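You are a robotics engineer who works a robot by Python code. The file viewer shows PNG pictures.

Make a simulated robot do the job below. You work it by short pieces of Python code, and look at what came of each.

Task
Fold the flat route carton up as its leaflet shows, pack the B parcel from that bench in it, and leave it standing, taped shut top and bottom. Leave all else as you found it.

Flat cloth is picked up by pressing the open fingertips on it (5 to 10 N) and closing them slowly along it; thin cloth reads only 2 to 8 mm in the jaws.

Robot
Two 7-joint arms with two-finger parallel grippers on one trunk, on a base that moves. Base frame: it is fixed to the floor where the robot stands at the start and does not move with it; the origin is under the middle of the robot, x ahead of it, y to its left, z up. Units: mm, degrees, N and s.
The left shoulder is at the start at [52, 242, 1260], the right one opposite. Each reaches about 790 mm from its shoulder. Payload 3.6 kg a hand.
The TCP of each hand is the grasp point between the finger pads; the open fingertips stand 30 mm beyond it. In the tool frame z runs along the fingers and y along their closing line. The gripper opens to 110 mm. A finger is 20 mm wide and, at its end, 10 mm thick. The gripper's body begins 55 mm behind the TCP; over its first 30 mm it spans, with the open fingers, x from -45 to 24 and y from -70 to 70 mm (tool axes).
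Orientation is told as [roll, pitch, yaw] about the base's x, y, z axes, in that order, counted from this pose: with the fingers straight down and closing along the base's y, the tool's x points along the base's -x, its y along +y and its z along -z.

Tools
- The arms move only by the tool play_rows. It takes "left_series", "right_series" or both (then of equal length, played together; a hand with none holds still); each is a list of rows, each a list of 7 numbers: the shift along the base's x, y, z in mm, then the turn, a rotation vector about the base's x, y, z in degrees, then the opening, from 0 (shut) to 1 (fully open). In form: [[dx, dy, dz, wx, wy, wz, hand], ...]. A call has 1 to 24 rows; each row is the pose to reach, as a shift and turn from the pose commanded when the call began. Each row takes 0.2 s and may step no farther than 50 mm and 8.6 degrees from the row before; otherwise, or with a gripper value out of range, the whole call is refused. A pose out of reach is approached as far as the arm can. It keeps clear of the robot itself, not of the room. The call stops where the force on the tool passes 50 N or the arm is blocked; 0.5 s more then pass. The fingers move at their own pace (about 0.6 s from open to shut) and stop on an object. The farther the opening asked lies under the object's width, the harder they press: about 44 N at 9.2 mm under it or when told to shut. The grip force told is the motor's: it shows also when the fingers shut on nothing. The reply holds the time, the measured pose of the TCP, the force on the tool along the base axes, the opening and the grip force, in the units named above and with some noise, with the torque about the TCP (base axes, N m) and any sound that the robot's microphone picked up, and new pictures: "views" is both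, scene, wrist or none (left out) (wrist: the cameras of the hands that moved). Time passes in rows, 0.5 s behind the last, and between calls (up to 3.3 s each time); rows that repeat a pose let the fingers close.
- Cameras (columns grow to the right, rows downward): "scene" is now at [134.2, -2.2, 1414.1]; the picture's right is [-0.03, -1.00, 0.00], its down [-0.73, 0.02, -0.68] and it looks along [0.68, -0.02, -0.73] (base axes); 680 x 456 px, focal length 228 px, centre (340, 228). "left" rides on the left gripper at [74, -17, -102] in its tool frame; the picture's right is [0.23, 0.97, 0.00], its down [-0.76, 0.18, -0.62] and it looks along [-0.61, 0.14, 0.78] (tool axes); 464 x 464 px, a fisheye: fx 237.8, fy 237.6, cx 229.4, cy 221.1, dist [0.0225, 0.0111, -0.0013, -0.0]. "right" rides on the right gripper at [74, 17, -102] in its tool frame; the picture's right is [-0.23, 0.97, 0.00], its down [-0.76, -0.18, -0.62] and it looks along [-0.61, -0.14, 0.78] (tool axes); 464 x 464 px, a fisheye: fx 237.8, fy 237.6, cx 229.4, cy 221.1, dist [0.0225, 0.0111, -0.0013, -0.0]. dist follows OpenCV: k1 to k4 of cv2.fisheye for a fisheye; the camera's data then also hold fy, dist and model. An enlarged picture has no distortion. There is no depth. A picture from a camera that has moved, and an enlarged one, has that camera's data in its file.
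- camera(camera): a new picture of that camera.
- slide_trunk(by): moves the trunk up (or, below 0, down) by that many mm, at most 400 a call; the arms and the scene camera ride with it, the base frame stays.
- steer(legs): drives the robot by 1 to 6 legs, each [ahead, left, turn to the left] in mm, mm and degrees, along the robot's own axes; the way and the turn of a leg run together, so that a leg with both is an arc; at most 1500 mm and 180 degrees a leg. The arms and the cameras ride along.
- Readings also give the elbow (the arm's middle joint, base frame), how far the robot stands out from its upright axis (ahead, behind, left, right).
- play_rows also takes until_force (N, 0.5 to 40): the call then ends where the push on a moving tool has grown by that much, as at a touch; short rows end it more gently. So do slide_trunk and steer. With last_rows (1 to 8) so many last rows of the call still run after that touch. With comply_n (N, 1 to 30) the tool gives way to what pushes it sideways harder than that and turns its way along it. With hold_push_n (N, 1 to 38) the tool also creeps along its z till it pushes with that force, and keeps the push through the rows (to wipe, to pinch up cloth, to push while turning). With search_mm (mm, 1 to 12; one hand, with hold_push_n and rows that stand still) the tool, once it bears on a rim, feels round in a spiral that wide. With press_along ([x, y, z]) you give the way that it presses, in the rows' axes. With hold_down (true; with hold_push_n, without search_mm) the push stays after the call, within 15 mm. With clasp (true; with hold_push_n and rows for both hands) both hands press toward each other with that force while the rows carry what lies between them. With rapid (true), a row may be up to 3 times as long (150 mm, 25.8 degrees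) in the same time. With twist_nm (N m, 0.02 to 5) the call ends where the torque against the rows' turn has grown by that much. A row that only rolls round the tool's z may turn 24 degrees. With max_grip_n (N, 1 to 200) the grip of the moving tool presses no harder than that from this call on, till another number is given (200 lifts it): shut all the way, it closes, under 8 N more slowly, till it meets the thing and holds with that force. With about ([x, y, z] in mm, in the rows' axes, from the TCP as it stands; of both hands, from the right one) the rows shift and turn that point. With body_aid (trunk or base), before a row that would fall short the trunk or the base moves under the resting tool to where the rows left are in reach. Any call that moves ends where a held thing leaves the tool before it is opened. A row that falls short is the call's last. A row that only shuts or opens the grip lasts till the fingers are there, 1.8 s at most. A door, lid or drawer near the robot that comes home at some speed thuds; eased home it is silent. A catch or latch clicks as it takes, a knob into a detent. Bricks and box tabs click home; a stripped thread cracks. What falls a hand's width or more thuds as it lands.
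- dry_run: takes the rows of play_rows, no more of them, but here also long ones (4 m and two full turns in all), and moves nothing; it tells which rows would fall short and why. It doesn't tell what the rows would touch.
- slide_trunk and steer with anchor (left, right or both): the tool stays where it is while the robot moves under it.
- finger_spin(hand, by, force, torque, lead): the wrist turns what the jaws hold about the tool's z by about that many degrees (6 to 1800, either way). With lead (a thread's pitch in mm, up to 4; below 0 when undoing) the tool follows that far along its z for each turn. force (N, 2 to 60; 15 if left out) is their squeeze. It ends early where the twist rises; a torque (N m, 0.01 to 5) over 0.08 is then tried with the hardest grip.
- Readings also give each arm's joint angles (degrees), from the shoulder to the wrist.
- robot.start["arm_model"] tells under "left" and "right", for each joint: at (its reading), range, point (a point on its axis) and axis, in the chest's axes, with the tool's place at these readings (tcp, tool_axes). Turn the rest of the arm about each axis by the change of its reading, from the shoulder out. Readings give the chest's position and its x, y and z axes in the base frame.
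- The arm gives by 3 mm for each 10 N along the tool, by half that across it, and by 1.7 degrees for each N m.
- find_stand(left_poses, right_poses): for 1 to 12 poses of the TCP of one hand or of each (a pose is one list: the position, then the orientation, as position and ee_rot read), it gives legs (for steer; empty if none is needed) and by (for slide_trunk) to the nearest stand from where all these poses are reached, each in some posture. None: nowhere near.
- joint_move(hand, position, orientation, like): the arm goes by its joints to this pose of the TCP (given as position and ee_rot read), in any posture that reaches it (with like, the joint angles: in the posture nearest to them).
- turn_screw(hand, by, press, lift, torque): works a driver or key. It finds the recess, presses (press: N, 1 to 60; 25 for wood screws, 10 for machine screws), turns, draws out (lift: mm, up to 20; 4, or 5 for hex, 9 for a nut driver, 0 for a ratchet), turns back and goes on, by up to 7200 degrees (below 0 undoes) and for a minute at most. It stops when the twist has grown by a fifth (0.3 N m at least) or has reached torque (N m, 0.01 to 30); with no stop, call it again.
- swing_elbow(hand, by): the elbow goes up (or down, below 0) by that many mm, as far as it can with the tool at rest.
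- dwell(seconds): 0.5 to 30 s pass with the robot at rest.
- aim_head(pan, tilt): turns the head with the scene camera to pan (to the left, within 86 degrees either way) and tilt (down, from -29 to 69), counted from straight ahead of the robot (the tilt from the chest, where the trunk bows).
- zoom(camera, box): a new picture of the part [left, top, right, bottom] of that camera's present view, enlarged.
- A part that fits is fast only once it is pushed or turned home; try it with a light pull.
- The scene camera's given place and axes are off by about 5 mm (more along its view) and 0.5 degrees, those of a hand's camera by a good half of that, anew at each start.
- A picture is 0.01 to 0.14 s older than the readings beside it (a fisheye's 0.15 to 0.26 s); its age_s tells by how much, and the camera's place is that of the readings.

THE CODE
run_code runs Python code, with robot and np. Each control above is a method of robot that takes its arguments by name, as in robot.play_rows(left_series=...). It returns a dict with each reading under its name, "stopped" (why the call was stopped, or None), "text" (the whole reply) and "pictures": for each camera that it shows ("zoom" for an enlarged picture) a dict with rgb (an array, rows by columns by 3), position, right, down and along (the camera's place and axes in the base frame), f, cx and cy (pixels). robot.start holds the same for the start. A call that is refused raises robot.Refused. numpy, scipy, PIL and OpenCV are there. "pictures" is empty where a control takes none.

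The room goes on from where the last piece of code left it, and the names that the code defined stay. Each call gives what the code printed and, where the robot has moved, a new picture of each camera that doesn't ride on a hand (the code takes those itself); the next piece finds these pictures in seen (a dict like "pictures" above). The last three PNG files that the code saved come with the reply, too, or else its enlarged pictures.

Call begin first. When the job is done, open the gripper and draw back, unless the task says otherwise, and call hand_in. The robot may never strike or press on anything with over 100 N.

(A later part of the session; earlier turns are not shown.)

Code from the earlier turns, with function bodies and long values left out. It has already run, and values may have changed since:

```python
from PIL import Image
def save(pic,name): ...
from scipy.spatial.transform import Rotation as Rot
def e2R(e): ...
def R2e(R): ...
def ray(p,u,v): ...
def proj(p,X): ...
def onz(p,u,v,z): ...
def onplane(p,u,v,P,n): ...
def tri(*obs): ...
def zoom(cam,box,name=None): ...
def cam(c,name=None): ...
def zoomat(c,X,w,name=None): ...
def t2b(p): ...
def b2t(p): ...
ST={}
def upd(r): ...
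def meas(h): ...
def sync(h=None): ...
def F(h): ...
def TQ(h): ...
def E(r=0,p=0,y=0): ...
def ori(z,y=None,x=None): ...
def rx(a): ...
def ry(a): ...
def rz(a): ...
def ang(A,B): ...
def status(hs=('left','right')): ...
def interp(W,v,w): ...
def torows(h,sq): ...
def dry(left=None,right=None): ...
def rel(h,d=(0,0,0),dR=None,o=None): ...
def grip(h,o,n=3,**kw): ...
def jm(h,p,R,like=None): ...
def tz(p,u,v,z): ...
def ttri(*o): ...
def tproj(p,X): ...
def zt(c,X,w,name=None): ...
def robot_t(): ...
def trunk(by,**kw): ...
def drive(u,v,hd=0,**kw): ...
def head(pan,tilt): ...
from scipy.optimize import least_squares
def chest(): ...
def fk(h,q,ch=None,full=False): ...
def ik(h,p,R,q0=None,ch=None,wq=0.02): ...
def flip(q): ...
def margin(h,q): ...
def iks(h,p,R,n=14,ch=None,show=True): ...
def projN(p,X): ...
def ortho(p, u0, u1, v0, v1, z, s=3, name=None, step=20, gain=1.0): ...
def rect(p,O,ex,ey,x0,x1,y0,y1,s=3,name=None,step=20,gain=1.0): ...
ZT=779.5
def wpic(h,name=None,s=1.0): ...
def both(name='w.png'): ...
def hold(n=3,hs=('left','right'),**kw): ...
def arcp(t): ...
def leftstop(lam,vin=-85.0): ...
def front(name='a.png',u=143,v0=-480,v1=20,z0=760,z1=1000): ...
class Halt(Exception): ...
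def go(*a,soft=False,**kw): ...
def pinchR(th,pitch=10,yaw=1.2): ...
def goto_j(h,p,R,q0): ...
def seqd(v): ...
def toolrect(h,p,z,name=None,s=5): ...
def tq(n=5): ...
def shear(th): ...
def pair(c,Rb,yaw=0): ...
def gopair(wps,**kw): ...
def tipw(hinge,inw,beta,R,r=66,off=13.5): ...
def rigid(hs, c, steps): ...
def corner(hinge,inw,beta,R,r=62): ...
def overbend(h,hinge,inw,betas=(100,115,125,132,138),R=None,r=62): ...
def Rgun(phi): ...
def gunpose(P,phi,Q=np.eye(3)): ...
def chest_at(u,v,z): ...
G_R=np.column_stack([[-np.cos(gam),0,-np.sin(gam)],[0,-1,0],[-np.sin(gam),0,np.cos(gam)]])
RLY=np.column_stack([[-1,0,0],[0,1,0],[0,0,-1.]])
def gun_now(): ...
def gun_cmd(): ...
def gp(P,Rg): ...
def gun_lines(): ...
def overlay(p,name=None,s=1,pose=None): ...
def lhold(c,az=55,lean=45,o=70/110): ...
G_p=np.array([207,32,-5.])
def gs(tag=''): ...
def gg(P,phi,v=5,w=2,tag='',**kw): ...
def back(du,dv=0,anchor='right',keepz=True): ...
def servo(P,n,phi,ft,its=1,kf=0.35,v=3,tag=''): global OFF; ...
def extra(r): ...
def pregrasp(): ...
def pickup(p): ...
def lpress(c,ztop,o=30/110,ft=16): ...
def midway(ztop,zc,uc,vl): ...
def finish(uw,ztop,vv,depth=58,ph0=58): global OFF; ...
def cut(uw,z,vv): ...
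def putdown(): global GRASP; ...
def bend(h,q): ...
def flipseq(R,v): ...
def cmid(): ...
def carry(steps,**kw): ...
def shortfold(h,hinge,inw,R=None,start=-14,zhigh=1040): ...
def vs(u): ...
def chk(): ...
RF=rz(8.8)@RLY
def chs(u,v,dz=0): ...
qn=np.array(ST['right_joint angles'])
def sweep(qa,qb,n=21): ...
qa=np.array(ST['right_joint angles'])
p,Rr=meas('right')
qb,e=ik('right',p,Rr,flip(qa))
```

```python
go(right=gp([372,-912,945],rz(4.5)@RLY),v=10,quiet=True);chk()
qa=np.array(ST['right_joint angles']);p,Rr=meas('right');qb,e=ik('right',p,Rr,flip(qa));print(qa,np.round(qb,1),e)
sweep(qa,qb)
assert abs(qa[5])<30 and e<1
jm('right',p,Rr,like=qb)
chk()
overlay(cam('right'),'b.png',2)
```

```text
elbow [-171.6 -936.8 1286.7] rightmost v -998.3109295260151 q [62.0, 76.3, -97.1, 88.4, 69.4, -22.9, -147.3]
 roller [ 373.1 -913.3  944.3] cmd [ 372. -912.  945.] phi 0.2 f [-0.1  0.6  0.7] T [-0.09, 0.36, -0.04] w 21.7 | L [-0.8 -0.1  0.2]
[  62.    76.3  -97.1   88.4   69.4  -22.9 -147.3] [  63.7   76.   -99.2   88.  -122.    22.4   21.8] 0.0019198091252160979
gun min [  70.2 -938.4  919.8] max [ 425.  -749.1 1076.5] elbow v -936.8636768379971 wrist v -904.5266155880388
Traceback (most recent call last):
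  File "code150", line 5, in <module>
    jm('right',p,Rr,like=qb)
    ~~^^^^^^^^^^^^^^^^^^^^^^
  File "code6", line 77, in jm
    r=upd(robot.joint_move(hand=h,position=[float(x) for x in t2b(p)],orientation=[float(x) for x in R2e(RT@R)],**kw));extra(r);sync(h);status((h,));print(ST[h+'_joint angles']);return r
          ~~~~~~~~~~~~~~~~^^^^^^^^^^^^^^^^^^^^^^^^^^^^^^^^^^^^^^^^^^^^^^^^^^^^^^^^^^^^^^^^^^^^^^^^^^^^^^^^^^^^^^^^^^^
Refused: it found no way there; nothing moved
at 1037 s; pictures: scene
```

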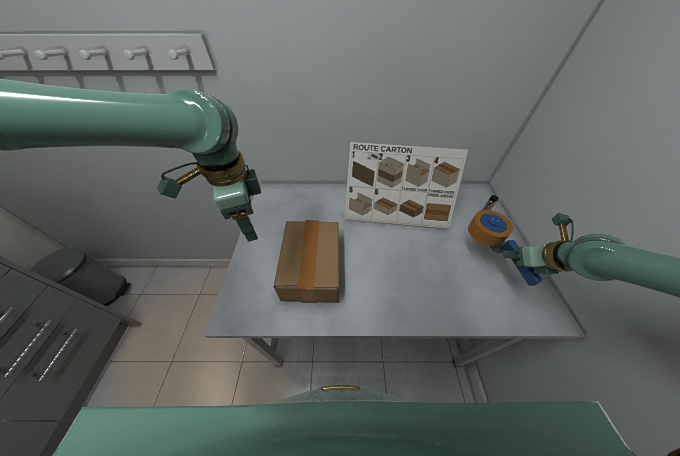

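```python
cp,cR=chest();rt=robot_t()[0];print(cp,rt)
qn=np.array(ST['right_joint angles'])
for P,yaw in [([515,-1036,810],0),([512,-1030,810],1.5)]:
  pf,Rf=gp(P,rz(yaw)@RLY);print('TCP',pf)
  for (u,v,z) in [(-200,-470,1261),(-200,-490,1261),(-200,-470,1200),(-200,-490,1200)]:
    ch=(np.array([u+(-266.9+297.2)+(1261-z)*0.18,v,z]),ry((1445-z)*0.028))
    for q3 in [-60,-80,-100]:
        q0=qn.copy();q0[2]=q3
        def f(q):
            P,Rr=fk('right',q,ch);return np.r_[P-pf,3*np.degrees(Rot.from_matrix(Rr@Rf.T).as_rotvec()),1.0*(q[2]-q3)]
        s=least_squares(f,q0,max_nfev=80)
        q=s.x
        if np.linalg.norm(s.fun[:6])<2:
            el=fk('right',q,ch,True)[2][3]
            print(yaw,(u,v,z),np.round(q),'m',round(margin('right',q)),'elbow',np.round(el))
```

```text
[-280.7 -399.5 1338.6] [-297.2 -398.3]
TCP [  308. -1004.   815.]
0 (-200, -470, 1261) [  38.   61.  -60.   64.   84.  -28. -174.] m -2 elbow [ -45. -973. 1123.]
0 (-200, -470, 1261) [  49.   63.  -80.   64.   89.  -21. -173.] m -1 elbow [ -31. -978. 1144.]
0 (-200, -470, 1261) [  62.   63. -100.   64.   96.  -14. -174.] m -2 elbow [ -15. -978. 1164.]
0 (-200, -490, 1261) [  37.   61.  -60.   69.   76.  -29. -164.] m 8 elbow [ -47. -994. 1122.]
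0 (-200, -490, 1261) [  49.   64.  -80.   69.   78.  -22. -160.] m 12 elbow [ -32. -998. 1145.]
0 (-200, -490, 1261) [  62.   64. -100.   69.   78.  -15. -156.] m 16 elbow [ -15. -998. 1165.]
0 (-200, -470, 1200) [  41.   71.  -60.   79.   81.  -34. -162.] m 10 elbow [ -58. -999. 1104.]
0 (-200, -470, 1200) [  55.   73.  -80.   79.   82.  -28. -160.] m 12 elbow [  -47. -1002.  1123.]
0 (-200, -470, 1200) [  70.   73. -100.   79.   83.  -23. -158.] m 14 elbow [  -35. -1002.  1141.]
0 (-200, -490, 1200) [  41.   71.  -60.   82.   74.  -35. -154.] m 18 elbow [  -58. -1019.  1102.]
0 (-200, -490, 1200) [  55.   73.  -80.   82.   74.  -29. -150.] m 22 elbow [  -47. -1021.  1123.]
0 (-200, -490, 1200) [  71.   73. -100.   82.   74.  -24. -147.] m 25 elbow [  -35. -1021.  1141.]
TCP [  304.2 -1003.4   815. ]
1.5 (-200, -470, 1261) [  37.   62.  -60.   65.   87.  -28. -177.] m -5 elbow [ -48. -975. 1124.]
1.5 (-200, -470, 1261) [  49.   64.  -80.   65.   92.  -21. -177.] m -5 elbow [ -34. -979. 1146.]
1.5 (-200, -470, 1261) [  61.   64. -100.   65.  100.  -14. -180.] m -8 elbow [ -18. -979. 1165.]
1.5 (-200, -490, 1261) [  37.   62.  -60.   69.   78.  -28. -167.] m 5 elbow [ -50. -996. 1124.]
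1.5 (-200, -490, 1261) [  49.   64.  -80.   69.   80.  -21. -164.] m 8 elbow [  -35. -1000.  1146.]
1.5 (-200, -490, 1261) [  62.   64. -100.   69.   82.  -15. -161.] m 11 elbow [  -18. -1000.  1166.]
1.5 (-200, -470, 1200) [  40.   72.  -60.   79.   83.  -33. -165.] m 7 elbow [  -61. -1001.  1106.]
1.5 (-200, -470, 1200) [  55.   74.  -80.   79.   84.  -27. -163.] m 9 elbow [  -50. -1003.  1125.]
1.5 (-200, -470, 1200) [  70.   74. -100.   79.   86.  -22. -162.] m 10 elbow [  -38. -1003.  1142.]
1.5 (-200, -490, 1200) [  40.   72.  -60.   83.   76.  -34. -157.] m 15 elbow [  -61. -1020.  1105.]
1.5 (-200, -490, 1200) [  55.   73.  -80.   83.   76.  -28. -154.] m 18 elbow [  -50. -1023.  1124.]
1.5 (-200, -490, 1200) [  70.   73. -100.   83.   76.  -23. -151.] m 21 elbow [  -38. -1023.  1142.]
at 1037 s; pictures: none, as the robot has not moved
```

```python
go(right=gp([385,-912,945],RLY),v=10,quiet=True)
trunk(1261-ST['chest position'][2]);chk()
go(right=gp([412,-938,862],RLY),v=10,quiet=True);chk()
drive(-240,-450,until_force=8);chk()
overlay(zt('scene',[350,-950,850],420),'b.png')
```

```text
chest [-266.5 -399.  1265.4] [-377.0, 386.0]
elbow [-165.1 -934.8 1192.9] rightmost v -996.3109295260151 q [48.7, 75.6, -78.2, 92.6, 57.4, -31.3, -131.3]
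 roller [ 384.2 -913.3  869.9] cmd [ 384.2 -913.3  869.9] phi -0.0 f [ 0.4 -0.2  0.6] T [-0.1, 0.4, 0.0] w 21.7 | L [-0.6  0.8  0.6]
elbow [-147.6 -925.8 1181.7] rightmost v -988.3109295260151 q [52.6, 71.3, -80.4, 81.2, 71.5, -27.8, -148.2]
 roller [ 413.2 -937.2  861.5] cmd [ 412. -938.  862.] phi -0.2 f [-0.4 -0.2  0.9] T [-0.11, 0.38, 0.0] w 21.7 | L [ 0.2  0.1 -0.7]
robot (array([-240.8, -450.6]), np.float64(0.6000000000000005)) None
elbow [ -86.7 -975.2 1181.7] rightmost v -1041.6272707285689 q [52.6, 71.3, -80.5, 81.0, 71.8, -27.7, -148.6]
 roller [ 471.4 -987.   862.4] cmd [ 471.4 -987.   862.4] phi -0.2 f [ 0.6 -1.   0.5] T [-0.11, 0.39, 0.01] w 21.7 | L [-0.1 -0.7 -0.1]
at 1043 s; pictures: scene, b.png
```

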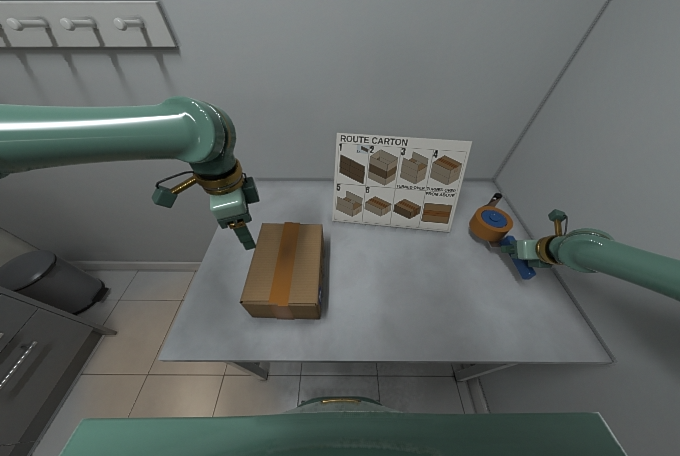

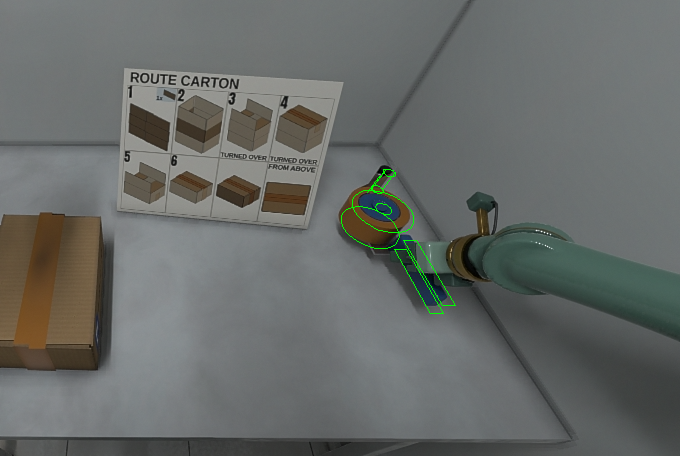

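```python
drive(-205,-477,until_force=8);chk()
print(dry(right=[gp([514,-1030,850],RLY),gp([514,-1030,828],RLY),gp([514,-1030,802],RLY)])['text'])
p=cam('right');Image.fromarray(p['rgb']).resize((928,928),Image.LANCZOS).save('a.png')
ortho(p,200,700,-1160,-780,ZT,2,'b.png',step=20,gain=1.5)
```

```text
robot (array([-205.5, -479.3]), np.float64(0.40000000000000124)) None
elbow [  -52.6 -1001.3  1178.7] rightmost v -1069.2750220681814 q [52.5, 71.3, -80.4, 81.2, 71.4, -27.7, -148.2]
 roller [  507.8 -1011.4   860.9] cmd [  507.8 -1011.4   860.9] phi -0.2 f [-0.1 -0.2 -0.1] T [-0.12, 0.33, 0.0] w 21.7 | L [ 0.9 -0.4 -0.1]
every row is in reach
every row is in reach
at 1045 s; pictures: scene, a.png, b.png
```

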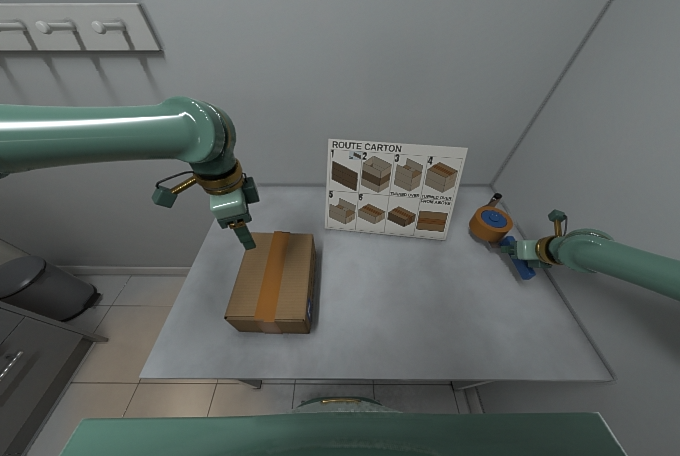

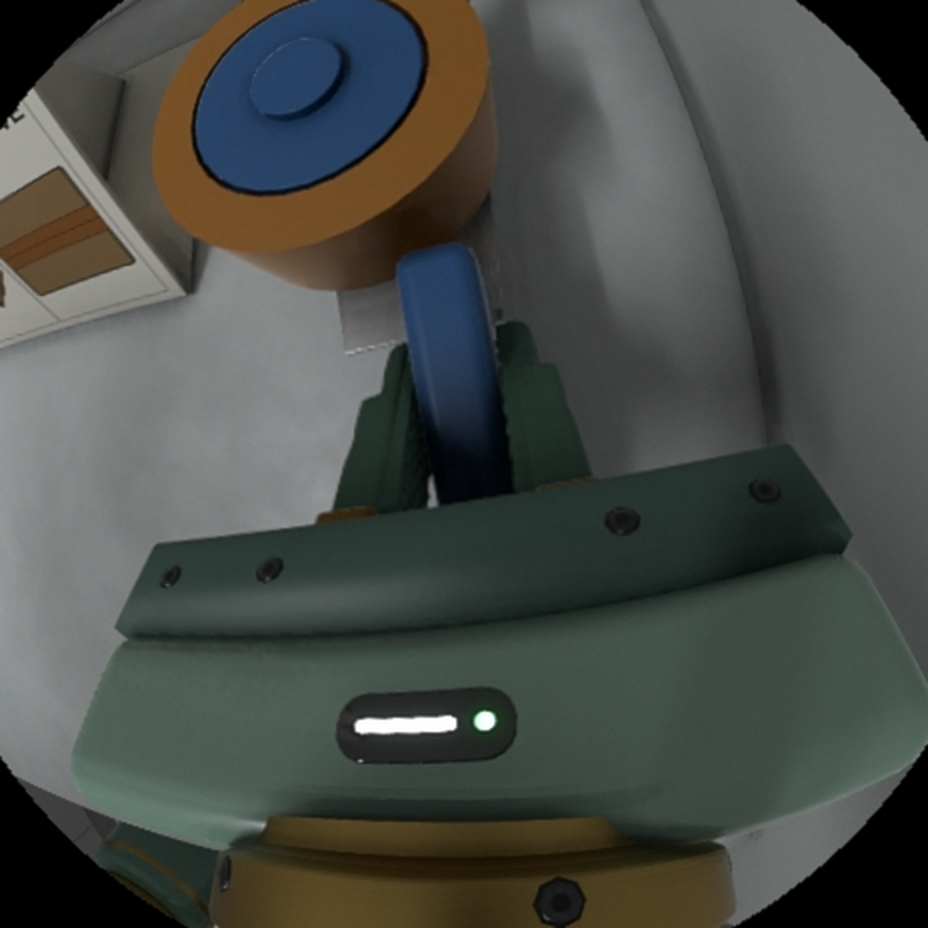

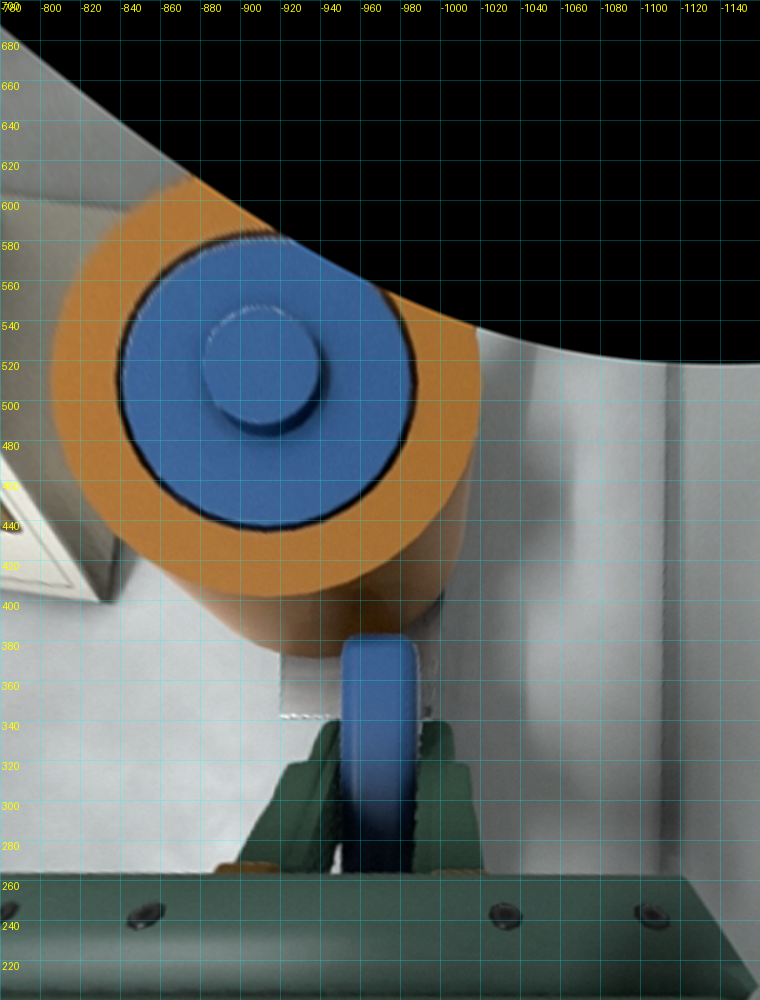

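```python
go(right=gp([513,-1032,842],RLY),v=5,until_force=6);chk()
go(right=gp([513,-1032,828],RLY),v=4,until_force=6);chk()
r=go(right=rel('right',[0,0,-28]),v=3,until_force=4);chk();print(r['stopped'])
status(('right',))
```

```text
R p [ 303.7 -999.5  846.7] e [ -0.2  34.9 179.6] F [-0.2  0.6 -4.6] T [-0.09, 0.37, -0.02] w 21.7 gf 44.1 err [-2.3  0.5 -0.3] 0.3
elbow [ -42.1 -995.9 1171.7] rightmost v -1071.1497723436 q [52.3, 68.3, -81.7, 72.9, 80.3, -24.1, -159.7]
 roller [  510.6 -1032.5   841.2] cmd [  513. -1032.   842.] phi 0.1 f [-0.2  0.6 -0.3] T [-0.09, 0.37, -0.02] w 21.7 | L [0.8 0.8 0.4]
R p [ 304.  -999.5  833.2] e [ -0.1  34.9 179.6] F [ 1.   0.5 -4.1] T [-0.06, 0.36, 0.02] w 21.7 gf 43.9 err [-2.   0.5  0.2] 0.4
elbow [ -40.4 -987.9 1162. ] rightmost v -1068.162824962822 q [51.1, 66.7, -82.0, 70.6, 80.5, -22.1, -161.2]
 roller [  510.8 -1032.8   827.8] cmd [  513. -1032.   828.] phi 0.1 f [1.  0.5 0.2] T [-0.06, 0.36, 0.02] w 21.7 | L [0.4 0.3 0.1]
STOP stopped in row 9 (right hand): the force on the tool changed by as much as was asked; the commanded pose now l
R p [  303.8 -1000.    815.7] e [ -0.1  34.9 179.6] F [-0.6 -0.5 -2.9] T [-0.09, 0.32, 0.0] w 21.7 gf 43.8 err [0. 0. 0.] 0.0
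elbow [ -32.1 -984.5 1150. ] rightmost v -1065.1497723436 q [49.8, 64.2, -82.2, 66.5, 83.2, -19.9, -165.6]
 roller [  510.6 -1033.2   810.3] cmd [  510.6 -1033.2   810.3] phi 0.1 f [-0.6 -0.5  1.4] T [-0.09, 0.32, 0.0] w 21.7 | L [-0.1 -0.1 -0.1]
stopped in row 9 (right hand): the force on the tool changed by as much as was asked; the commanded pose now lies on the row's line, as far along as the tool got
R p [  303.8 -1000.    815.7] e [ -0.1  34.9 179.6] F [-0.6 -0.5 -2.9] T [-0.09, 0.32, 0.0] w 21.7 gf 43.8 err [0. 0. 0.] 0.0
at 1050 s; pictures: scene
```

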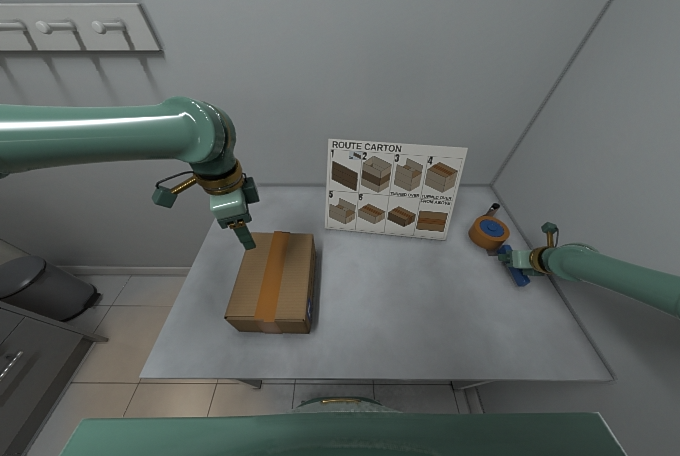

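```python
go(right=rel('right',[0,0,-1.5]),v=2,quiet=True);gs()
grip('right',0.45,4)
go(right=rel('right',[0,3,30]),v=6,until_force=6);chk()
go(right=rel('right',[0,8,40]),v=8,until_force=6);chk()
p=cam('right');Image.fromarray(p['rgb']).resize((928,928),Image.LANCZOS).save('a.png')
```

```text
roller [  511.4 -1034.1   809.2] cmd [  510.6 -1033.2   808.8] phi -0.0 f [-1.  -0.2  2.9] T [-0.1, 0.31, 0.0] w 21.7 | L [ 0.  -0.6  0.3]
R p [  305.2 -1000.5   814. ] e [  0.   35.  179.6] F [ 0.   0.3 -0.7] T [-0.02, -0.04, -0.01] w 49.7 gf 0.1 err [ 1.4 -0.5 -0.2] 0.1
R p [ 302.6 -997.2  842.8] e [  0.   35.  179.7] F [-0.4  0.8  0.3] T [0.01, -0.0, -0.03] w 49.7 gf 0.0 err [-1.1 -0.2 -1.4] 0.1
elbow [ -40.2 -995.5 1168.7] rightmost v -1068.1497723436 q [51.5, 67.9, -81.2, 73.2, 77.6, -24.0, -157.4]
 roller [  509.5 -1030.3   837.8] cmd [  510.6 -1030.2   838.8] phi 0.0 f [-0.4  0.8  4.6] T [0.01, -0.0, -0.03] w 49.7 | L [-0.2  0.1  0.3]
R p [ 305.2 -987.7  884.2] e [  0.   35.  179.6] F [ 0.   0.1 -0.5] T [0.01, -0.0, 0.02] w 49.7 gf 0.1 err [1.4 1.3 0. ] 0.1
elbow [  -51.  -1003.   1184.4] rightmost v -1071.1497723436 q [54.2, 72.3, -79.4, 81.4, 75.3, -30.6, -150.4]
 roller [  512.  -1021.1   879.2] cmd [  510.6 -1022.2   878.8] phi -0.0 f [0.  0.1 3.8] T [0.01, -0.0, 0.02] w 49.7 | L [-0.5 -0.5  0. ]
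at 1055 s; pictures: scene, a.png
```

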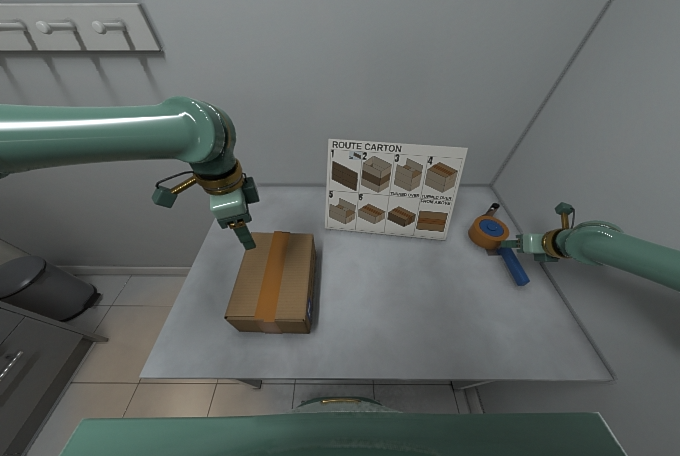

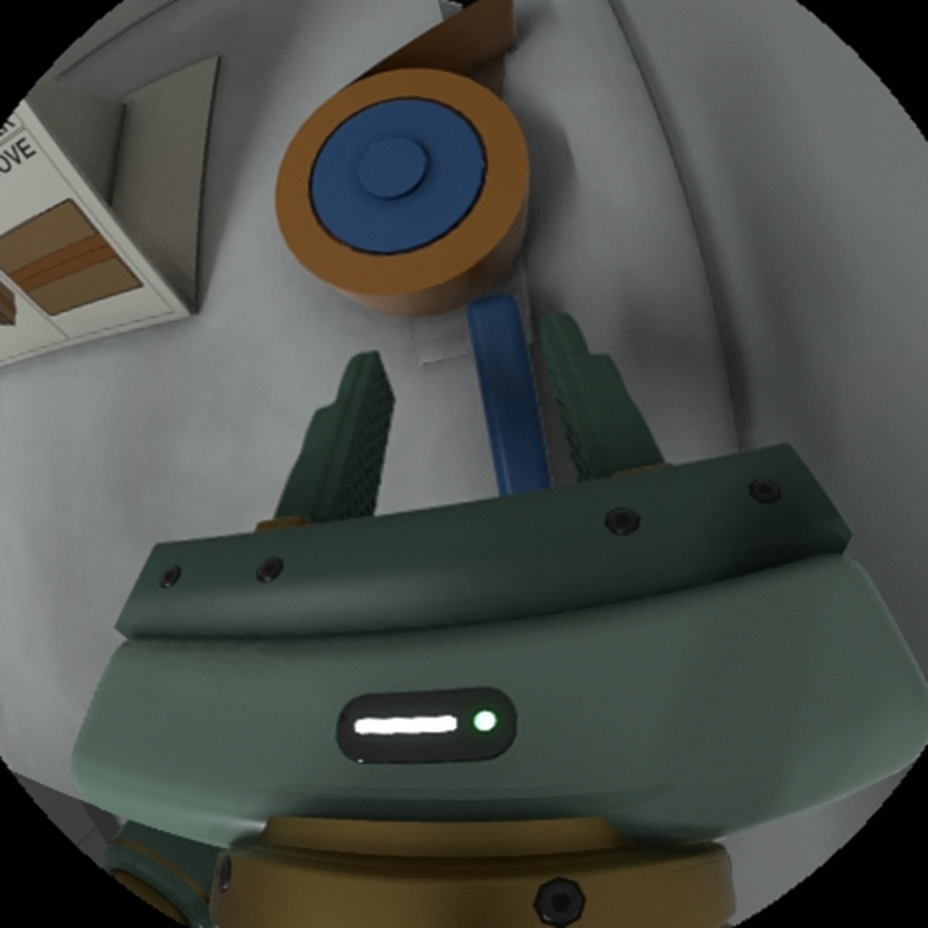

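```python
drive(-320,-390)
go(right=([150,-760,1040],ry(-10)@E(0,0,160),0.6),v=20,w=5)
p0=robot.start['pictures']['scene']
Image.fromarray(p0['rgb']).resize((1360,912),Image.LANCZOS).save('c.png')
p=zt('scene',[350,-950,800],520)
ortho(p,100,660,-1160,-700,820,2,'a.png',step=20,gain=1.4)
p=cam('scene');ortho(p,-60,700,-1160,60,ZT,1,'b.png',step=50,gain=1.3)
```

```text
robot (array([-318.2, -382.1]), np.float64(0.40000000000000124)) None
R p [ 152.8 -760.3 1040.7] e [ -3.3   9.7 160. ] F [0.3 0.4 0. ] T [0.02, -0.04, -0.01] w 65.7 gf 0.0 err [ 2.8 -0.3  0.7] 0.4
at 1059 s; pictures: scene, c.png, a.png, b.png
```

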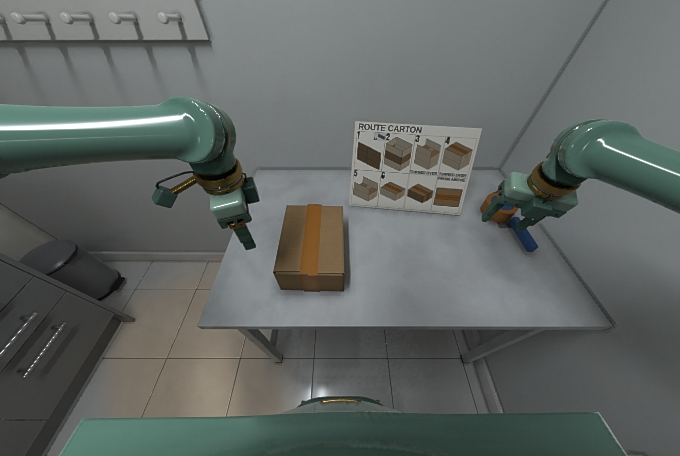

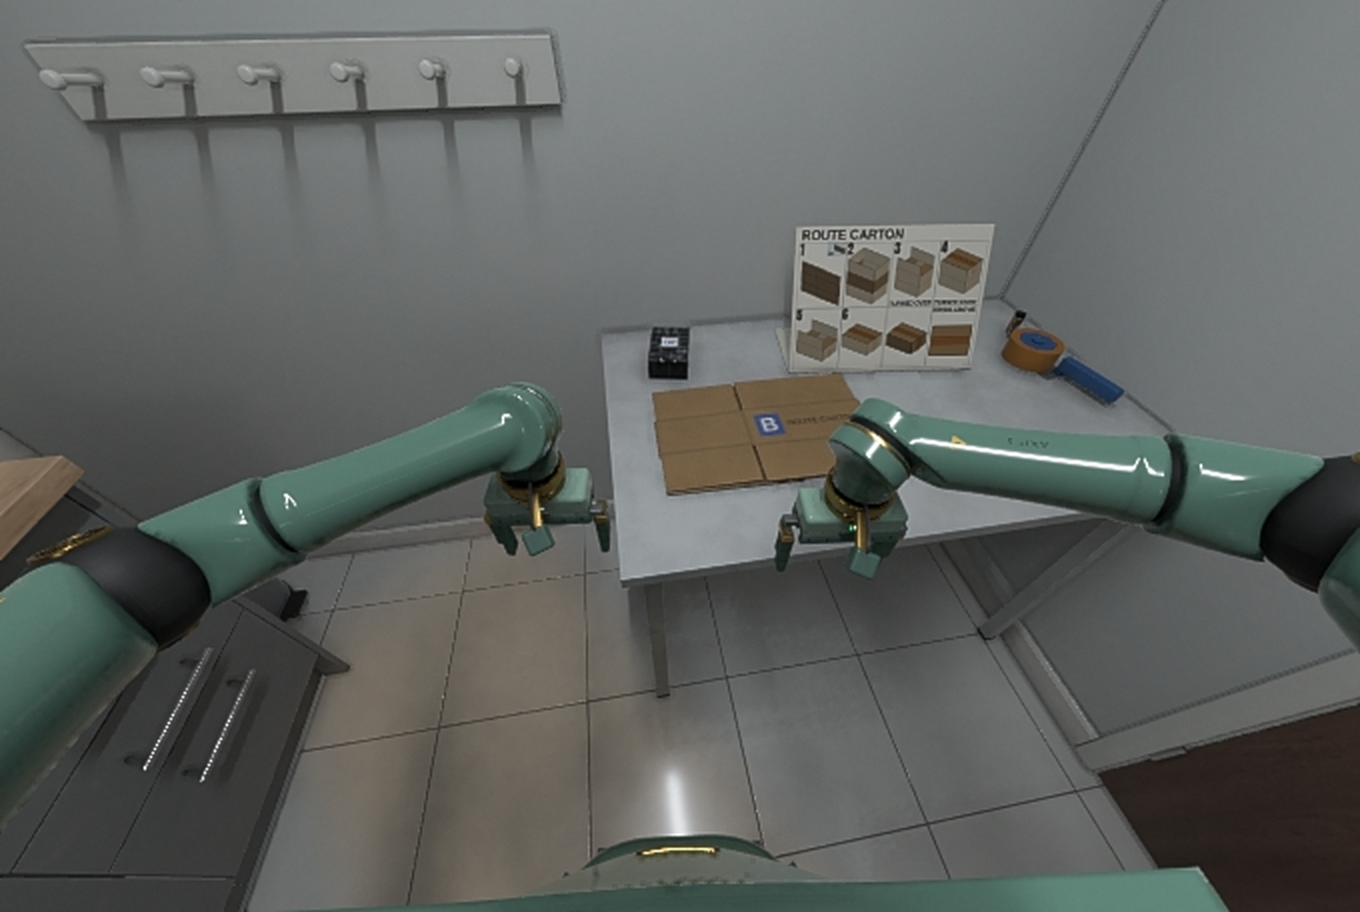

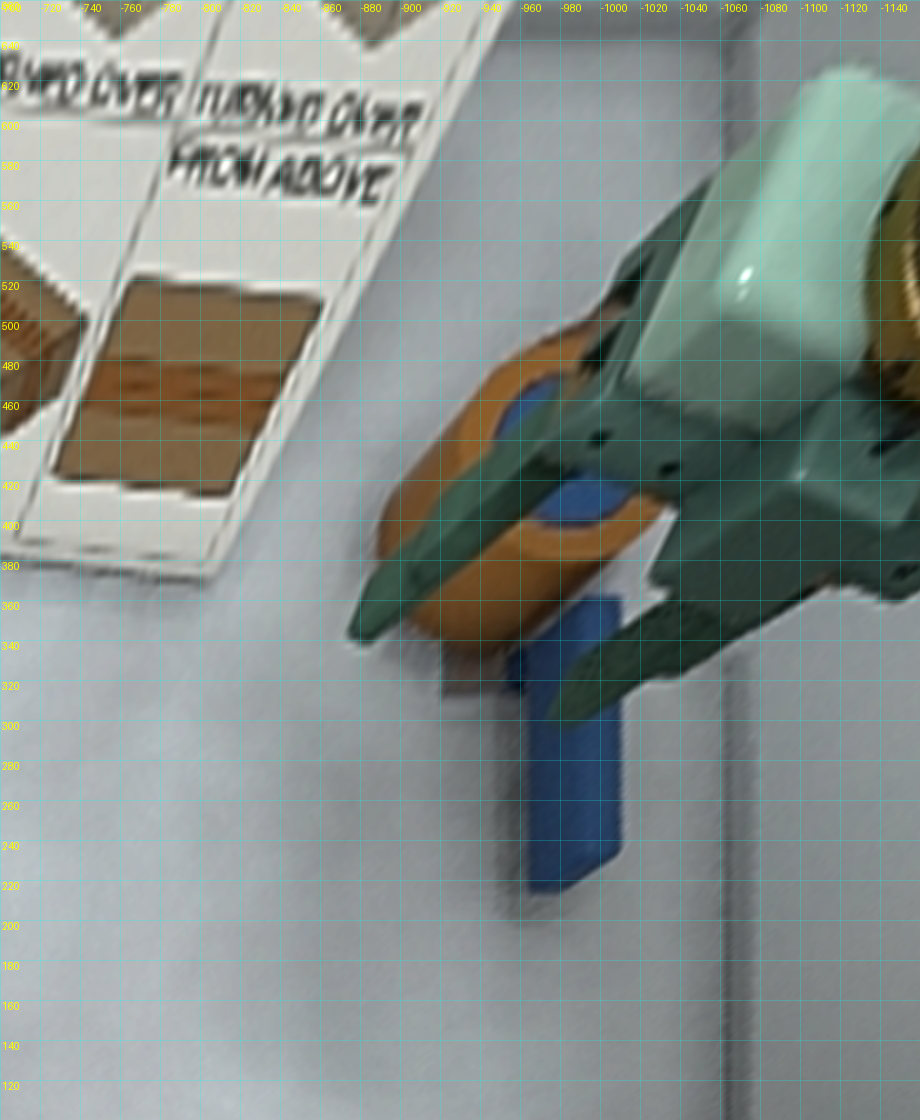

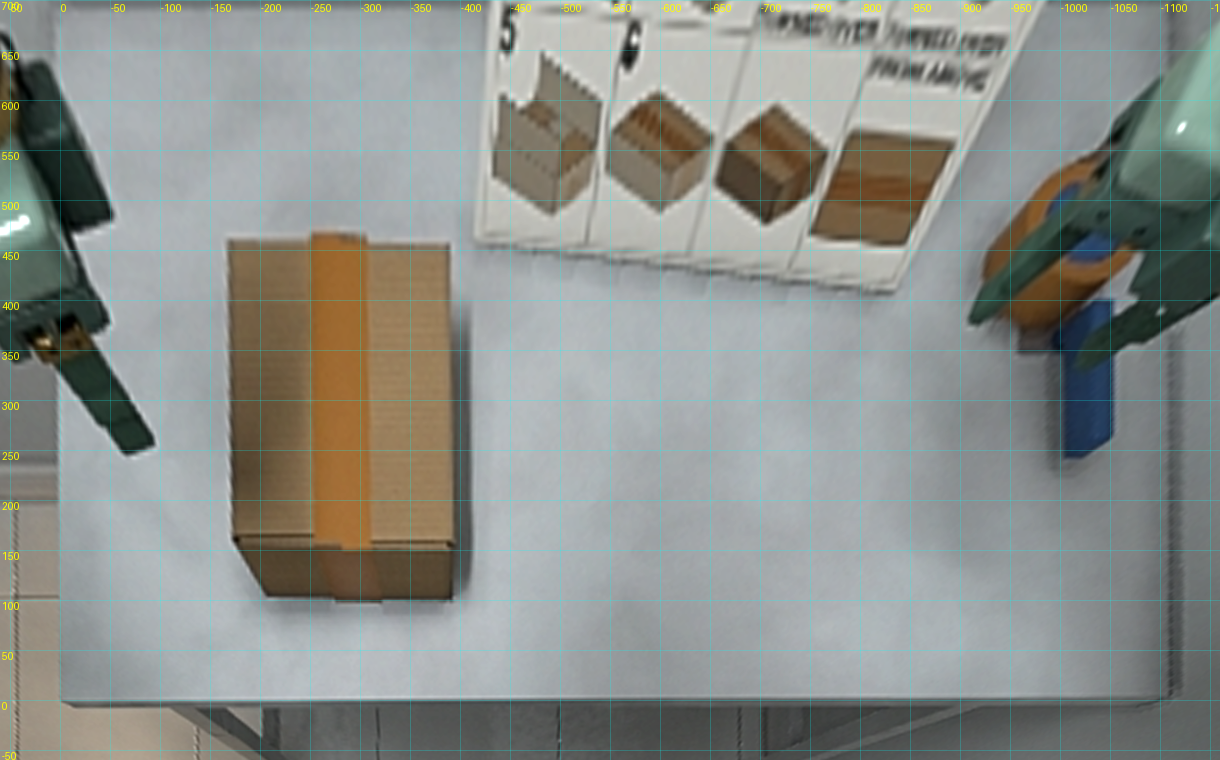

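```python
go(right=([60,-600,1080],E(0,0,120),0.6),v=25,w=6)
p=zt('scene',[350,-950,800],520)
a=ortho(p0,150,620,-1140,-780,826,1.6,None,step=20,gain=1.4)
b=ortho(p,150,620,-1140,-780,826,1.6,None,step=20,gain=1.4)
overlay(p,'b.png',pose=(np.array([520,-1025.5,809]),rz(8.8)@RLY))
overlay(p0,'c.png',2,pose=(np.array([520,-1025.5,809]),rz(8.8)@RLY)).crop((880,220,1240,500)).resize((1080,840),Image.LANCZOS).save('c.png')
Image.fromarray(np.hstack([np.array(a),np.array(b)])).save('a.png')
```

```text
R p [  63.4 -601.3 1078.5] e [  0.2   0.1 120.2] F [-0.3 -0.3 -0.4] T [0.0, 0.01, 0.01] w 65.7 gf 0.1 err [ 3.4 -1.3 -1.5] 0.3
at 1062 s; pictures: scene, b.png, c.png, a.png
```

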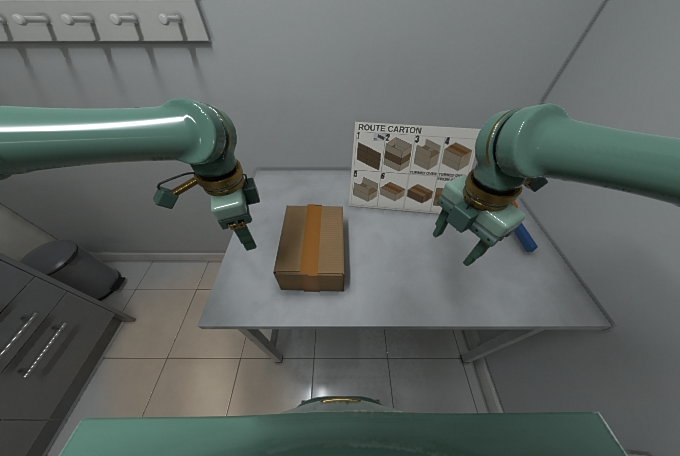

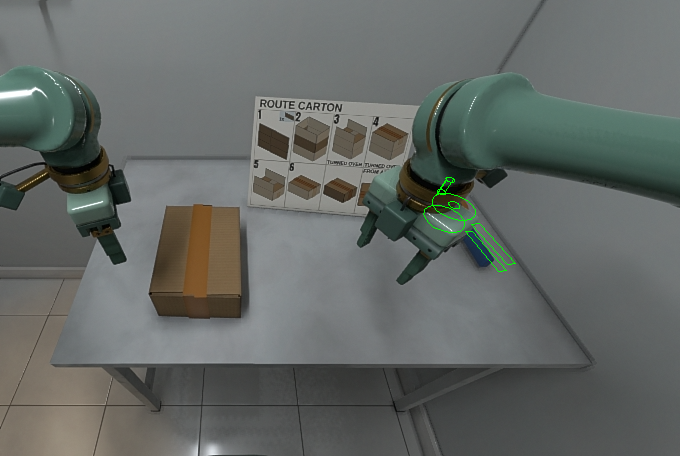

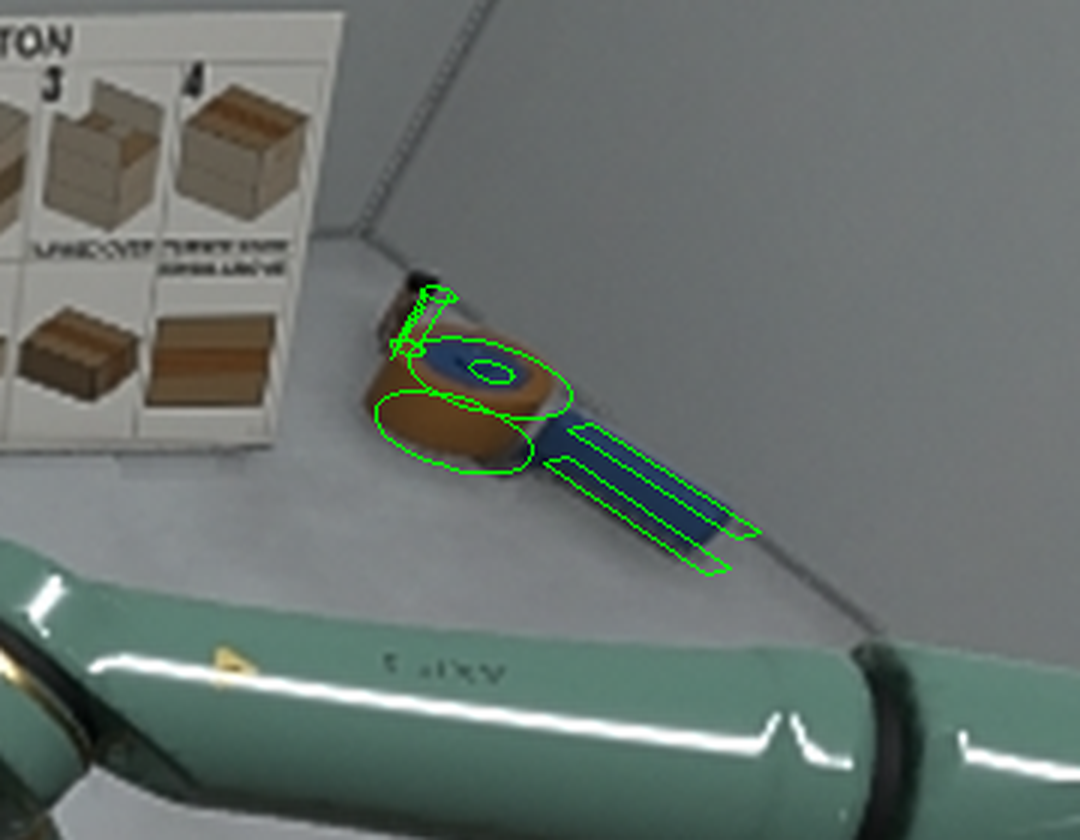

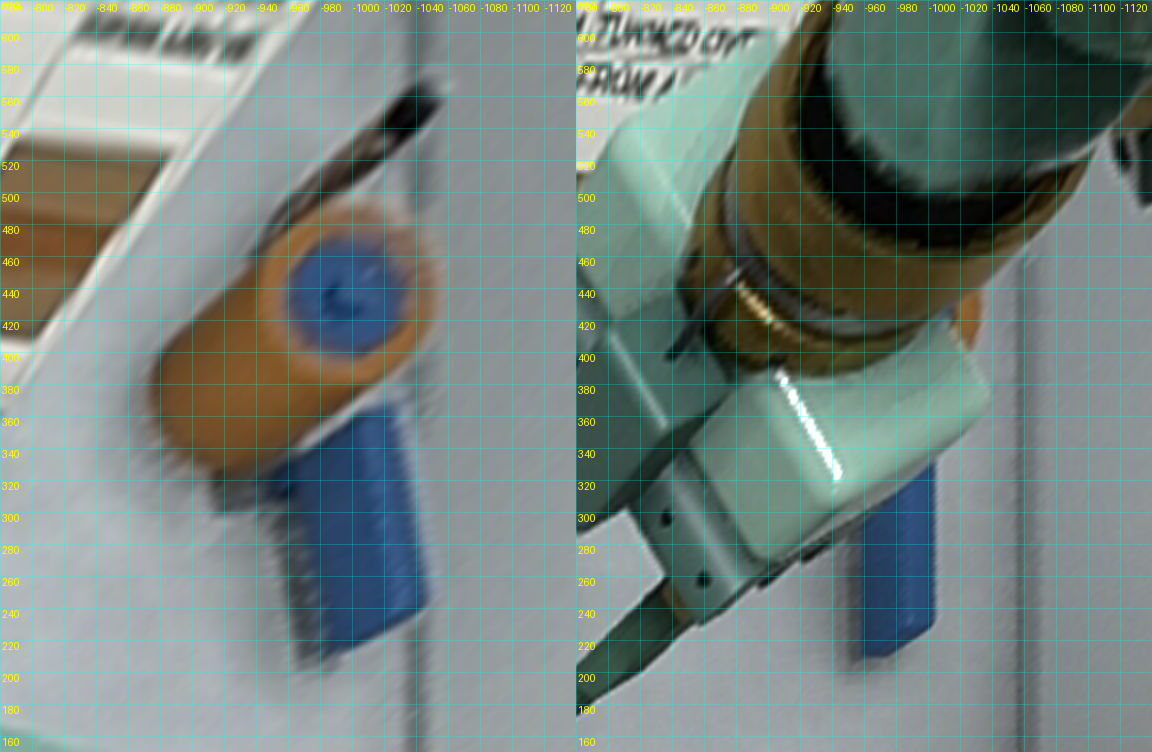

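```python
def rtip(c,az=70,lean=25,o=0.0):
    a=np.radians(az);l=np.radians(lean)
    z=np.array([np.cos(a)*np.sin(l),-np.sin(a)*np.sin(l),-np.cos(l)]);x=np.array([np.cos(a)*np.cos(l),-np.sin(a)*np.cos(l),np.sin(l)])
    return (np.array(c,float)-30*z,ori(z,x=x),o)
drive(-250,-440)
for c in ([250,-950,880],[250,-955,808],[250,-1012,808]):
    p_,R_,_=rtip(c);q,e=ik('right',p_,R_);pts=fk('right',q,None,True)[2];print(np.round(q),round(e,1),'elbow',pts[3],'wrist',pts[5])
print(dry(right=[rtip([220,-850,960]),rtip([250,-950,880]),rtip([250,-955,808]),rtip([250,-1012,808])])['text'])
chk()
```

```text
robot (array([-253.8, -441.8]), np.float64(0.3000000000000007)) None
[ 77.  61. -99.  82.  80. -81. -53.] 0.0 elbow [ -30.7 -938.6 1205.9] wrist [ 218.2 -862.6 1079.3]
[  71.   54. -103.   70.   75.  -68.  -56.] 0.0 elbow [ -12.9 -916.4 1174.6] wrist [ 218.2 -867.6 1007.3]
[  70.   55. -102.   61.   79.  -61.  -68.] 0.0 elbow [ -18.2 -920.4 1174.2] wrist [ 218.2 -924.6 1007.3]
every row is in reach
every row is in reach
elbow [   8.5 -917.1 1262.2] rightmost v -983.8467373886494 q [94.0, 54.6, -88.0, 124.4, 126.8, -111.8, -13.6]
 roller [ 188.9 -816.9  956.8] cmd [ 188.9 -816.9  956.8] phi 54.2 f [ 0.1 -0.3  4.9] T [0.01, 0.03, 0.0] w 65.7 | L [ 0.3 -0.9  1.4]
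at 1063 s; pictures: scene
```

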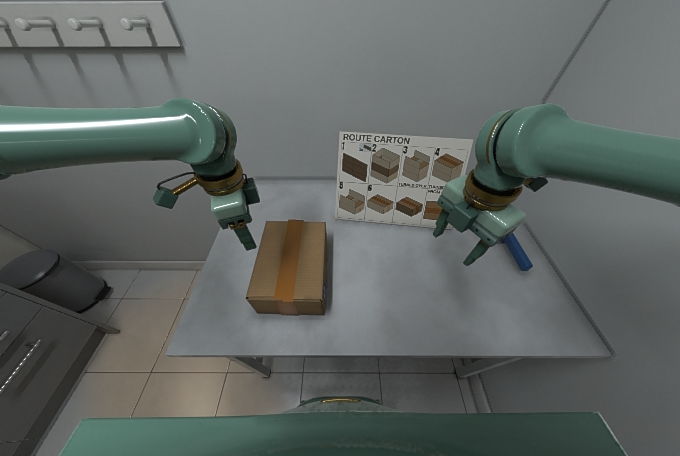

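```python
go(right=[rtip([220,-850,960]),rtip([252,-945,880])],v=25,w=6)
go(right=rtip([252,-955,810]),v=8,until_force=5)
hold(2,('right',))
print(b2t(ST['right_elbow']),robot_t()[0][1]-ST['stands out'][3])
p=cam('right');Image.fromarray(p['rgb']).resize((928,928),Image.LANCZOS).save('a.png')
ortho(p,160,560,-1130,-880,824,2.2,'b.png',step=20,gain=1.5)
```

```text
R p [ 247.4 -935.2  906.7] e [  0.2  24.8 110. ] F [0.1 0.8 0.6] T [0.02, -0.03, -0.01] w 0.1 gf 32.5 err [-0.2 -2.1 -0.5] 0.3
R p [ 247.  -942.5  837.1] e [  0.1  25.1 110.1] F [-0.4  0.1  0. ] T [0.0, 0.0, -0.01] w 0.1 gf 31.9 err [-0.7  0.6 -0.1] 0.1
R p [ 246.9 -942.4  837.1] e [  0.1  25.  109.9] F [-0.1 -0.3 -0.3] T [0.02, 0.01, -0.01] w 0.1 gf 32.8 err [-0.8  0.7 -0.1] 0.2
[ -20.7 -914.9 1161. ] -993.708435044846
at 1070 s; pictures: scene, a.png, b.png
```

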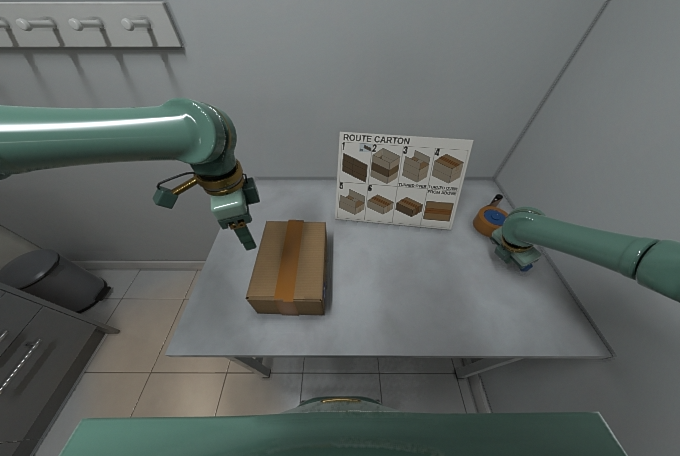

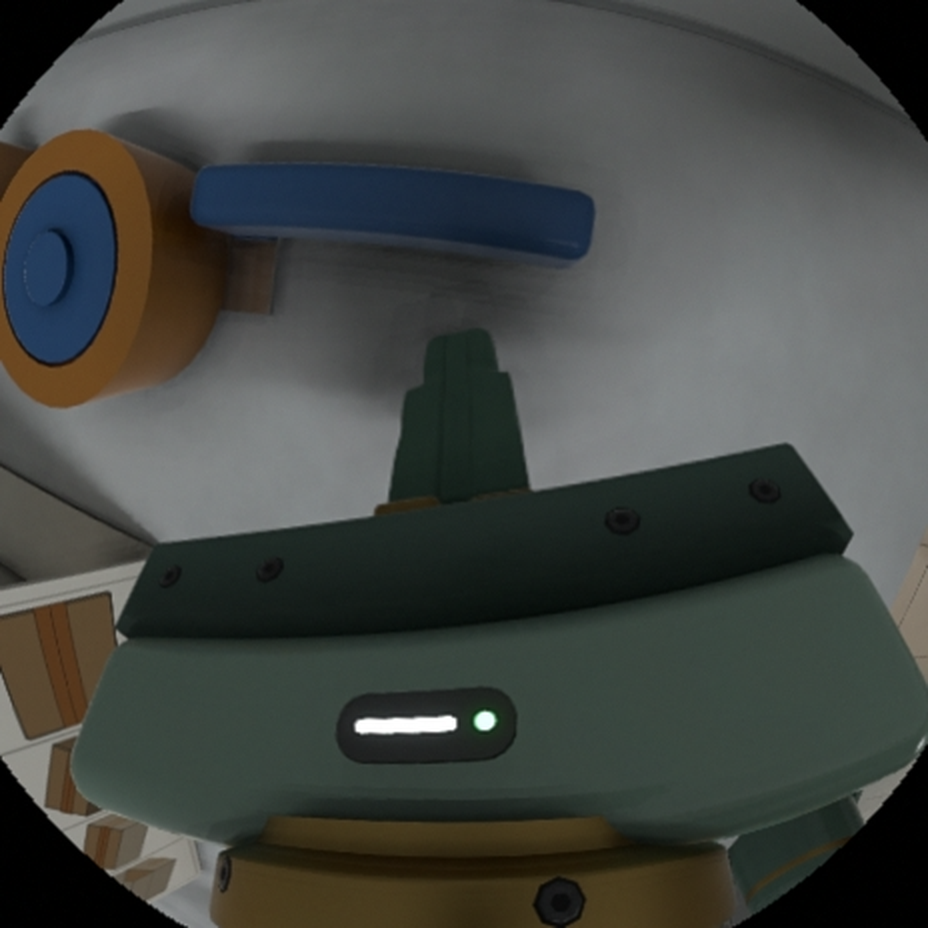

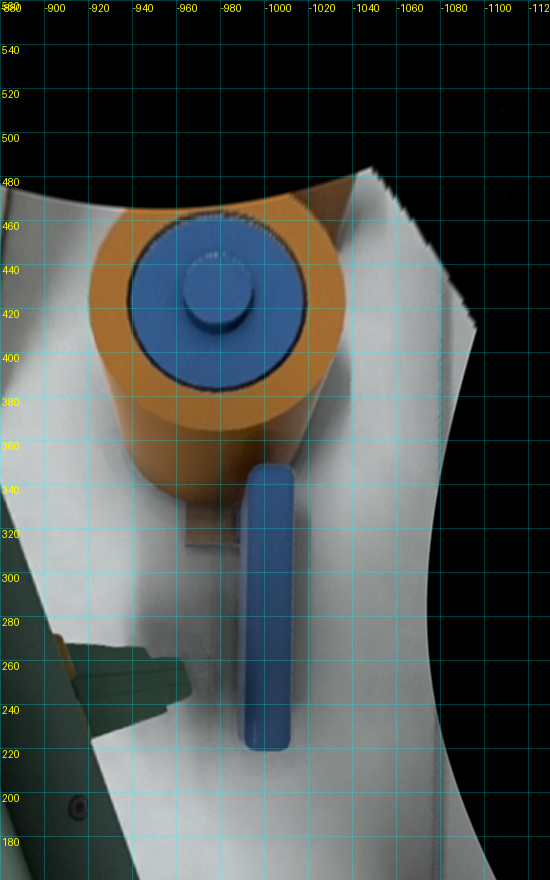

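```python
r=go(right=rtip([252,-1009,810]),v=4,until_force=8)
go(right=rtip([252,-975,812]),v=6,quiet=True)
hold(2,('right',))
p=cam('right')
ortho(p,160,560,-1130,-880,824,2.2,'b.png',step=20,gain=1.5)
```

```text
R p [ 247.1 -997.9  837.1] e [  0.1  25.  109.9] F [ 0.1 -0.5  0.2] T [0.01, 0.02, 0.0] w 0.1 gf 32.3 err [-0.6 -0.8 -0.1] 0.2
R p [ 246.8 -963.7  837.3] e [  0.1  25.  110. ] F [ 0.5  0.  -0.7] T [0.01, -0.01, 0.02] w 0.1 gf 32.2 err [-0.8 -0.6 -1.9] 0.1
at 1076 s; pictures: scene, b.png
```

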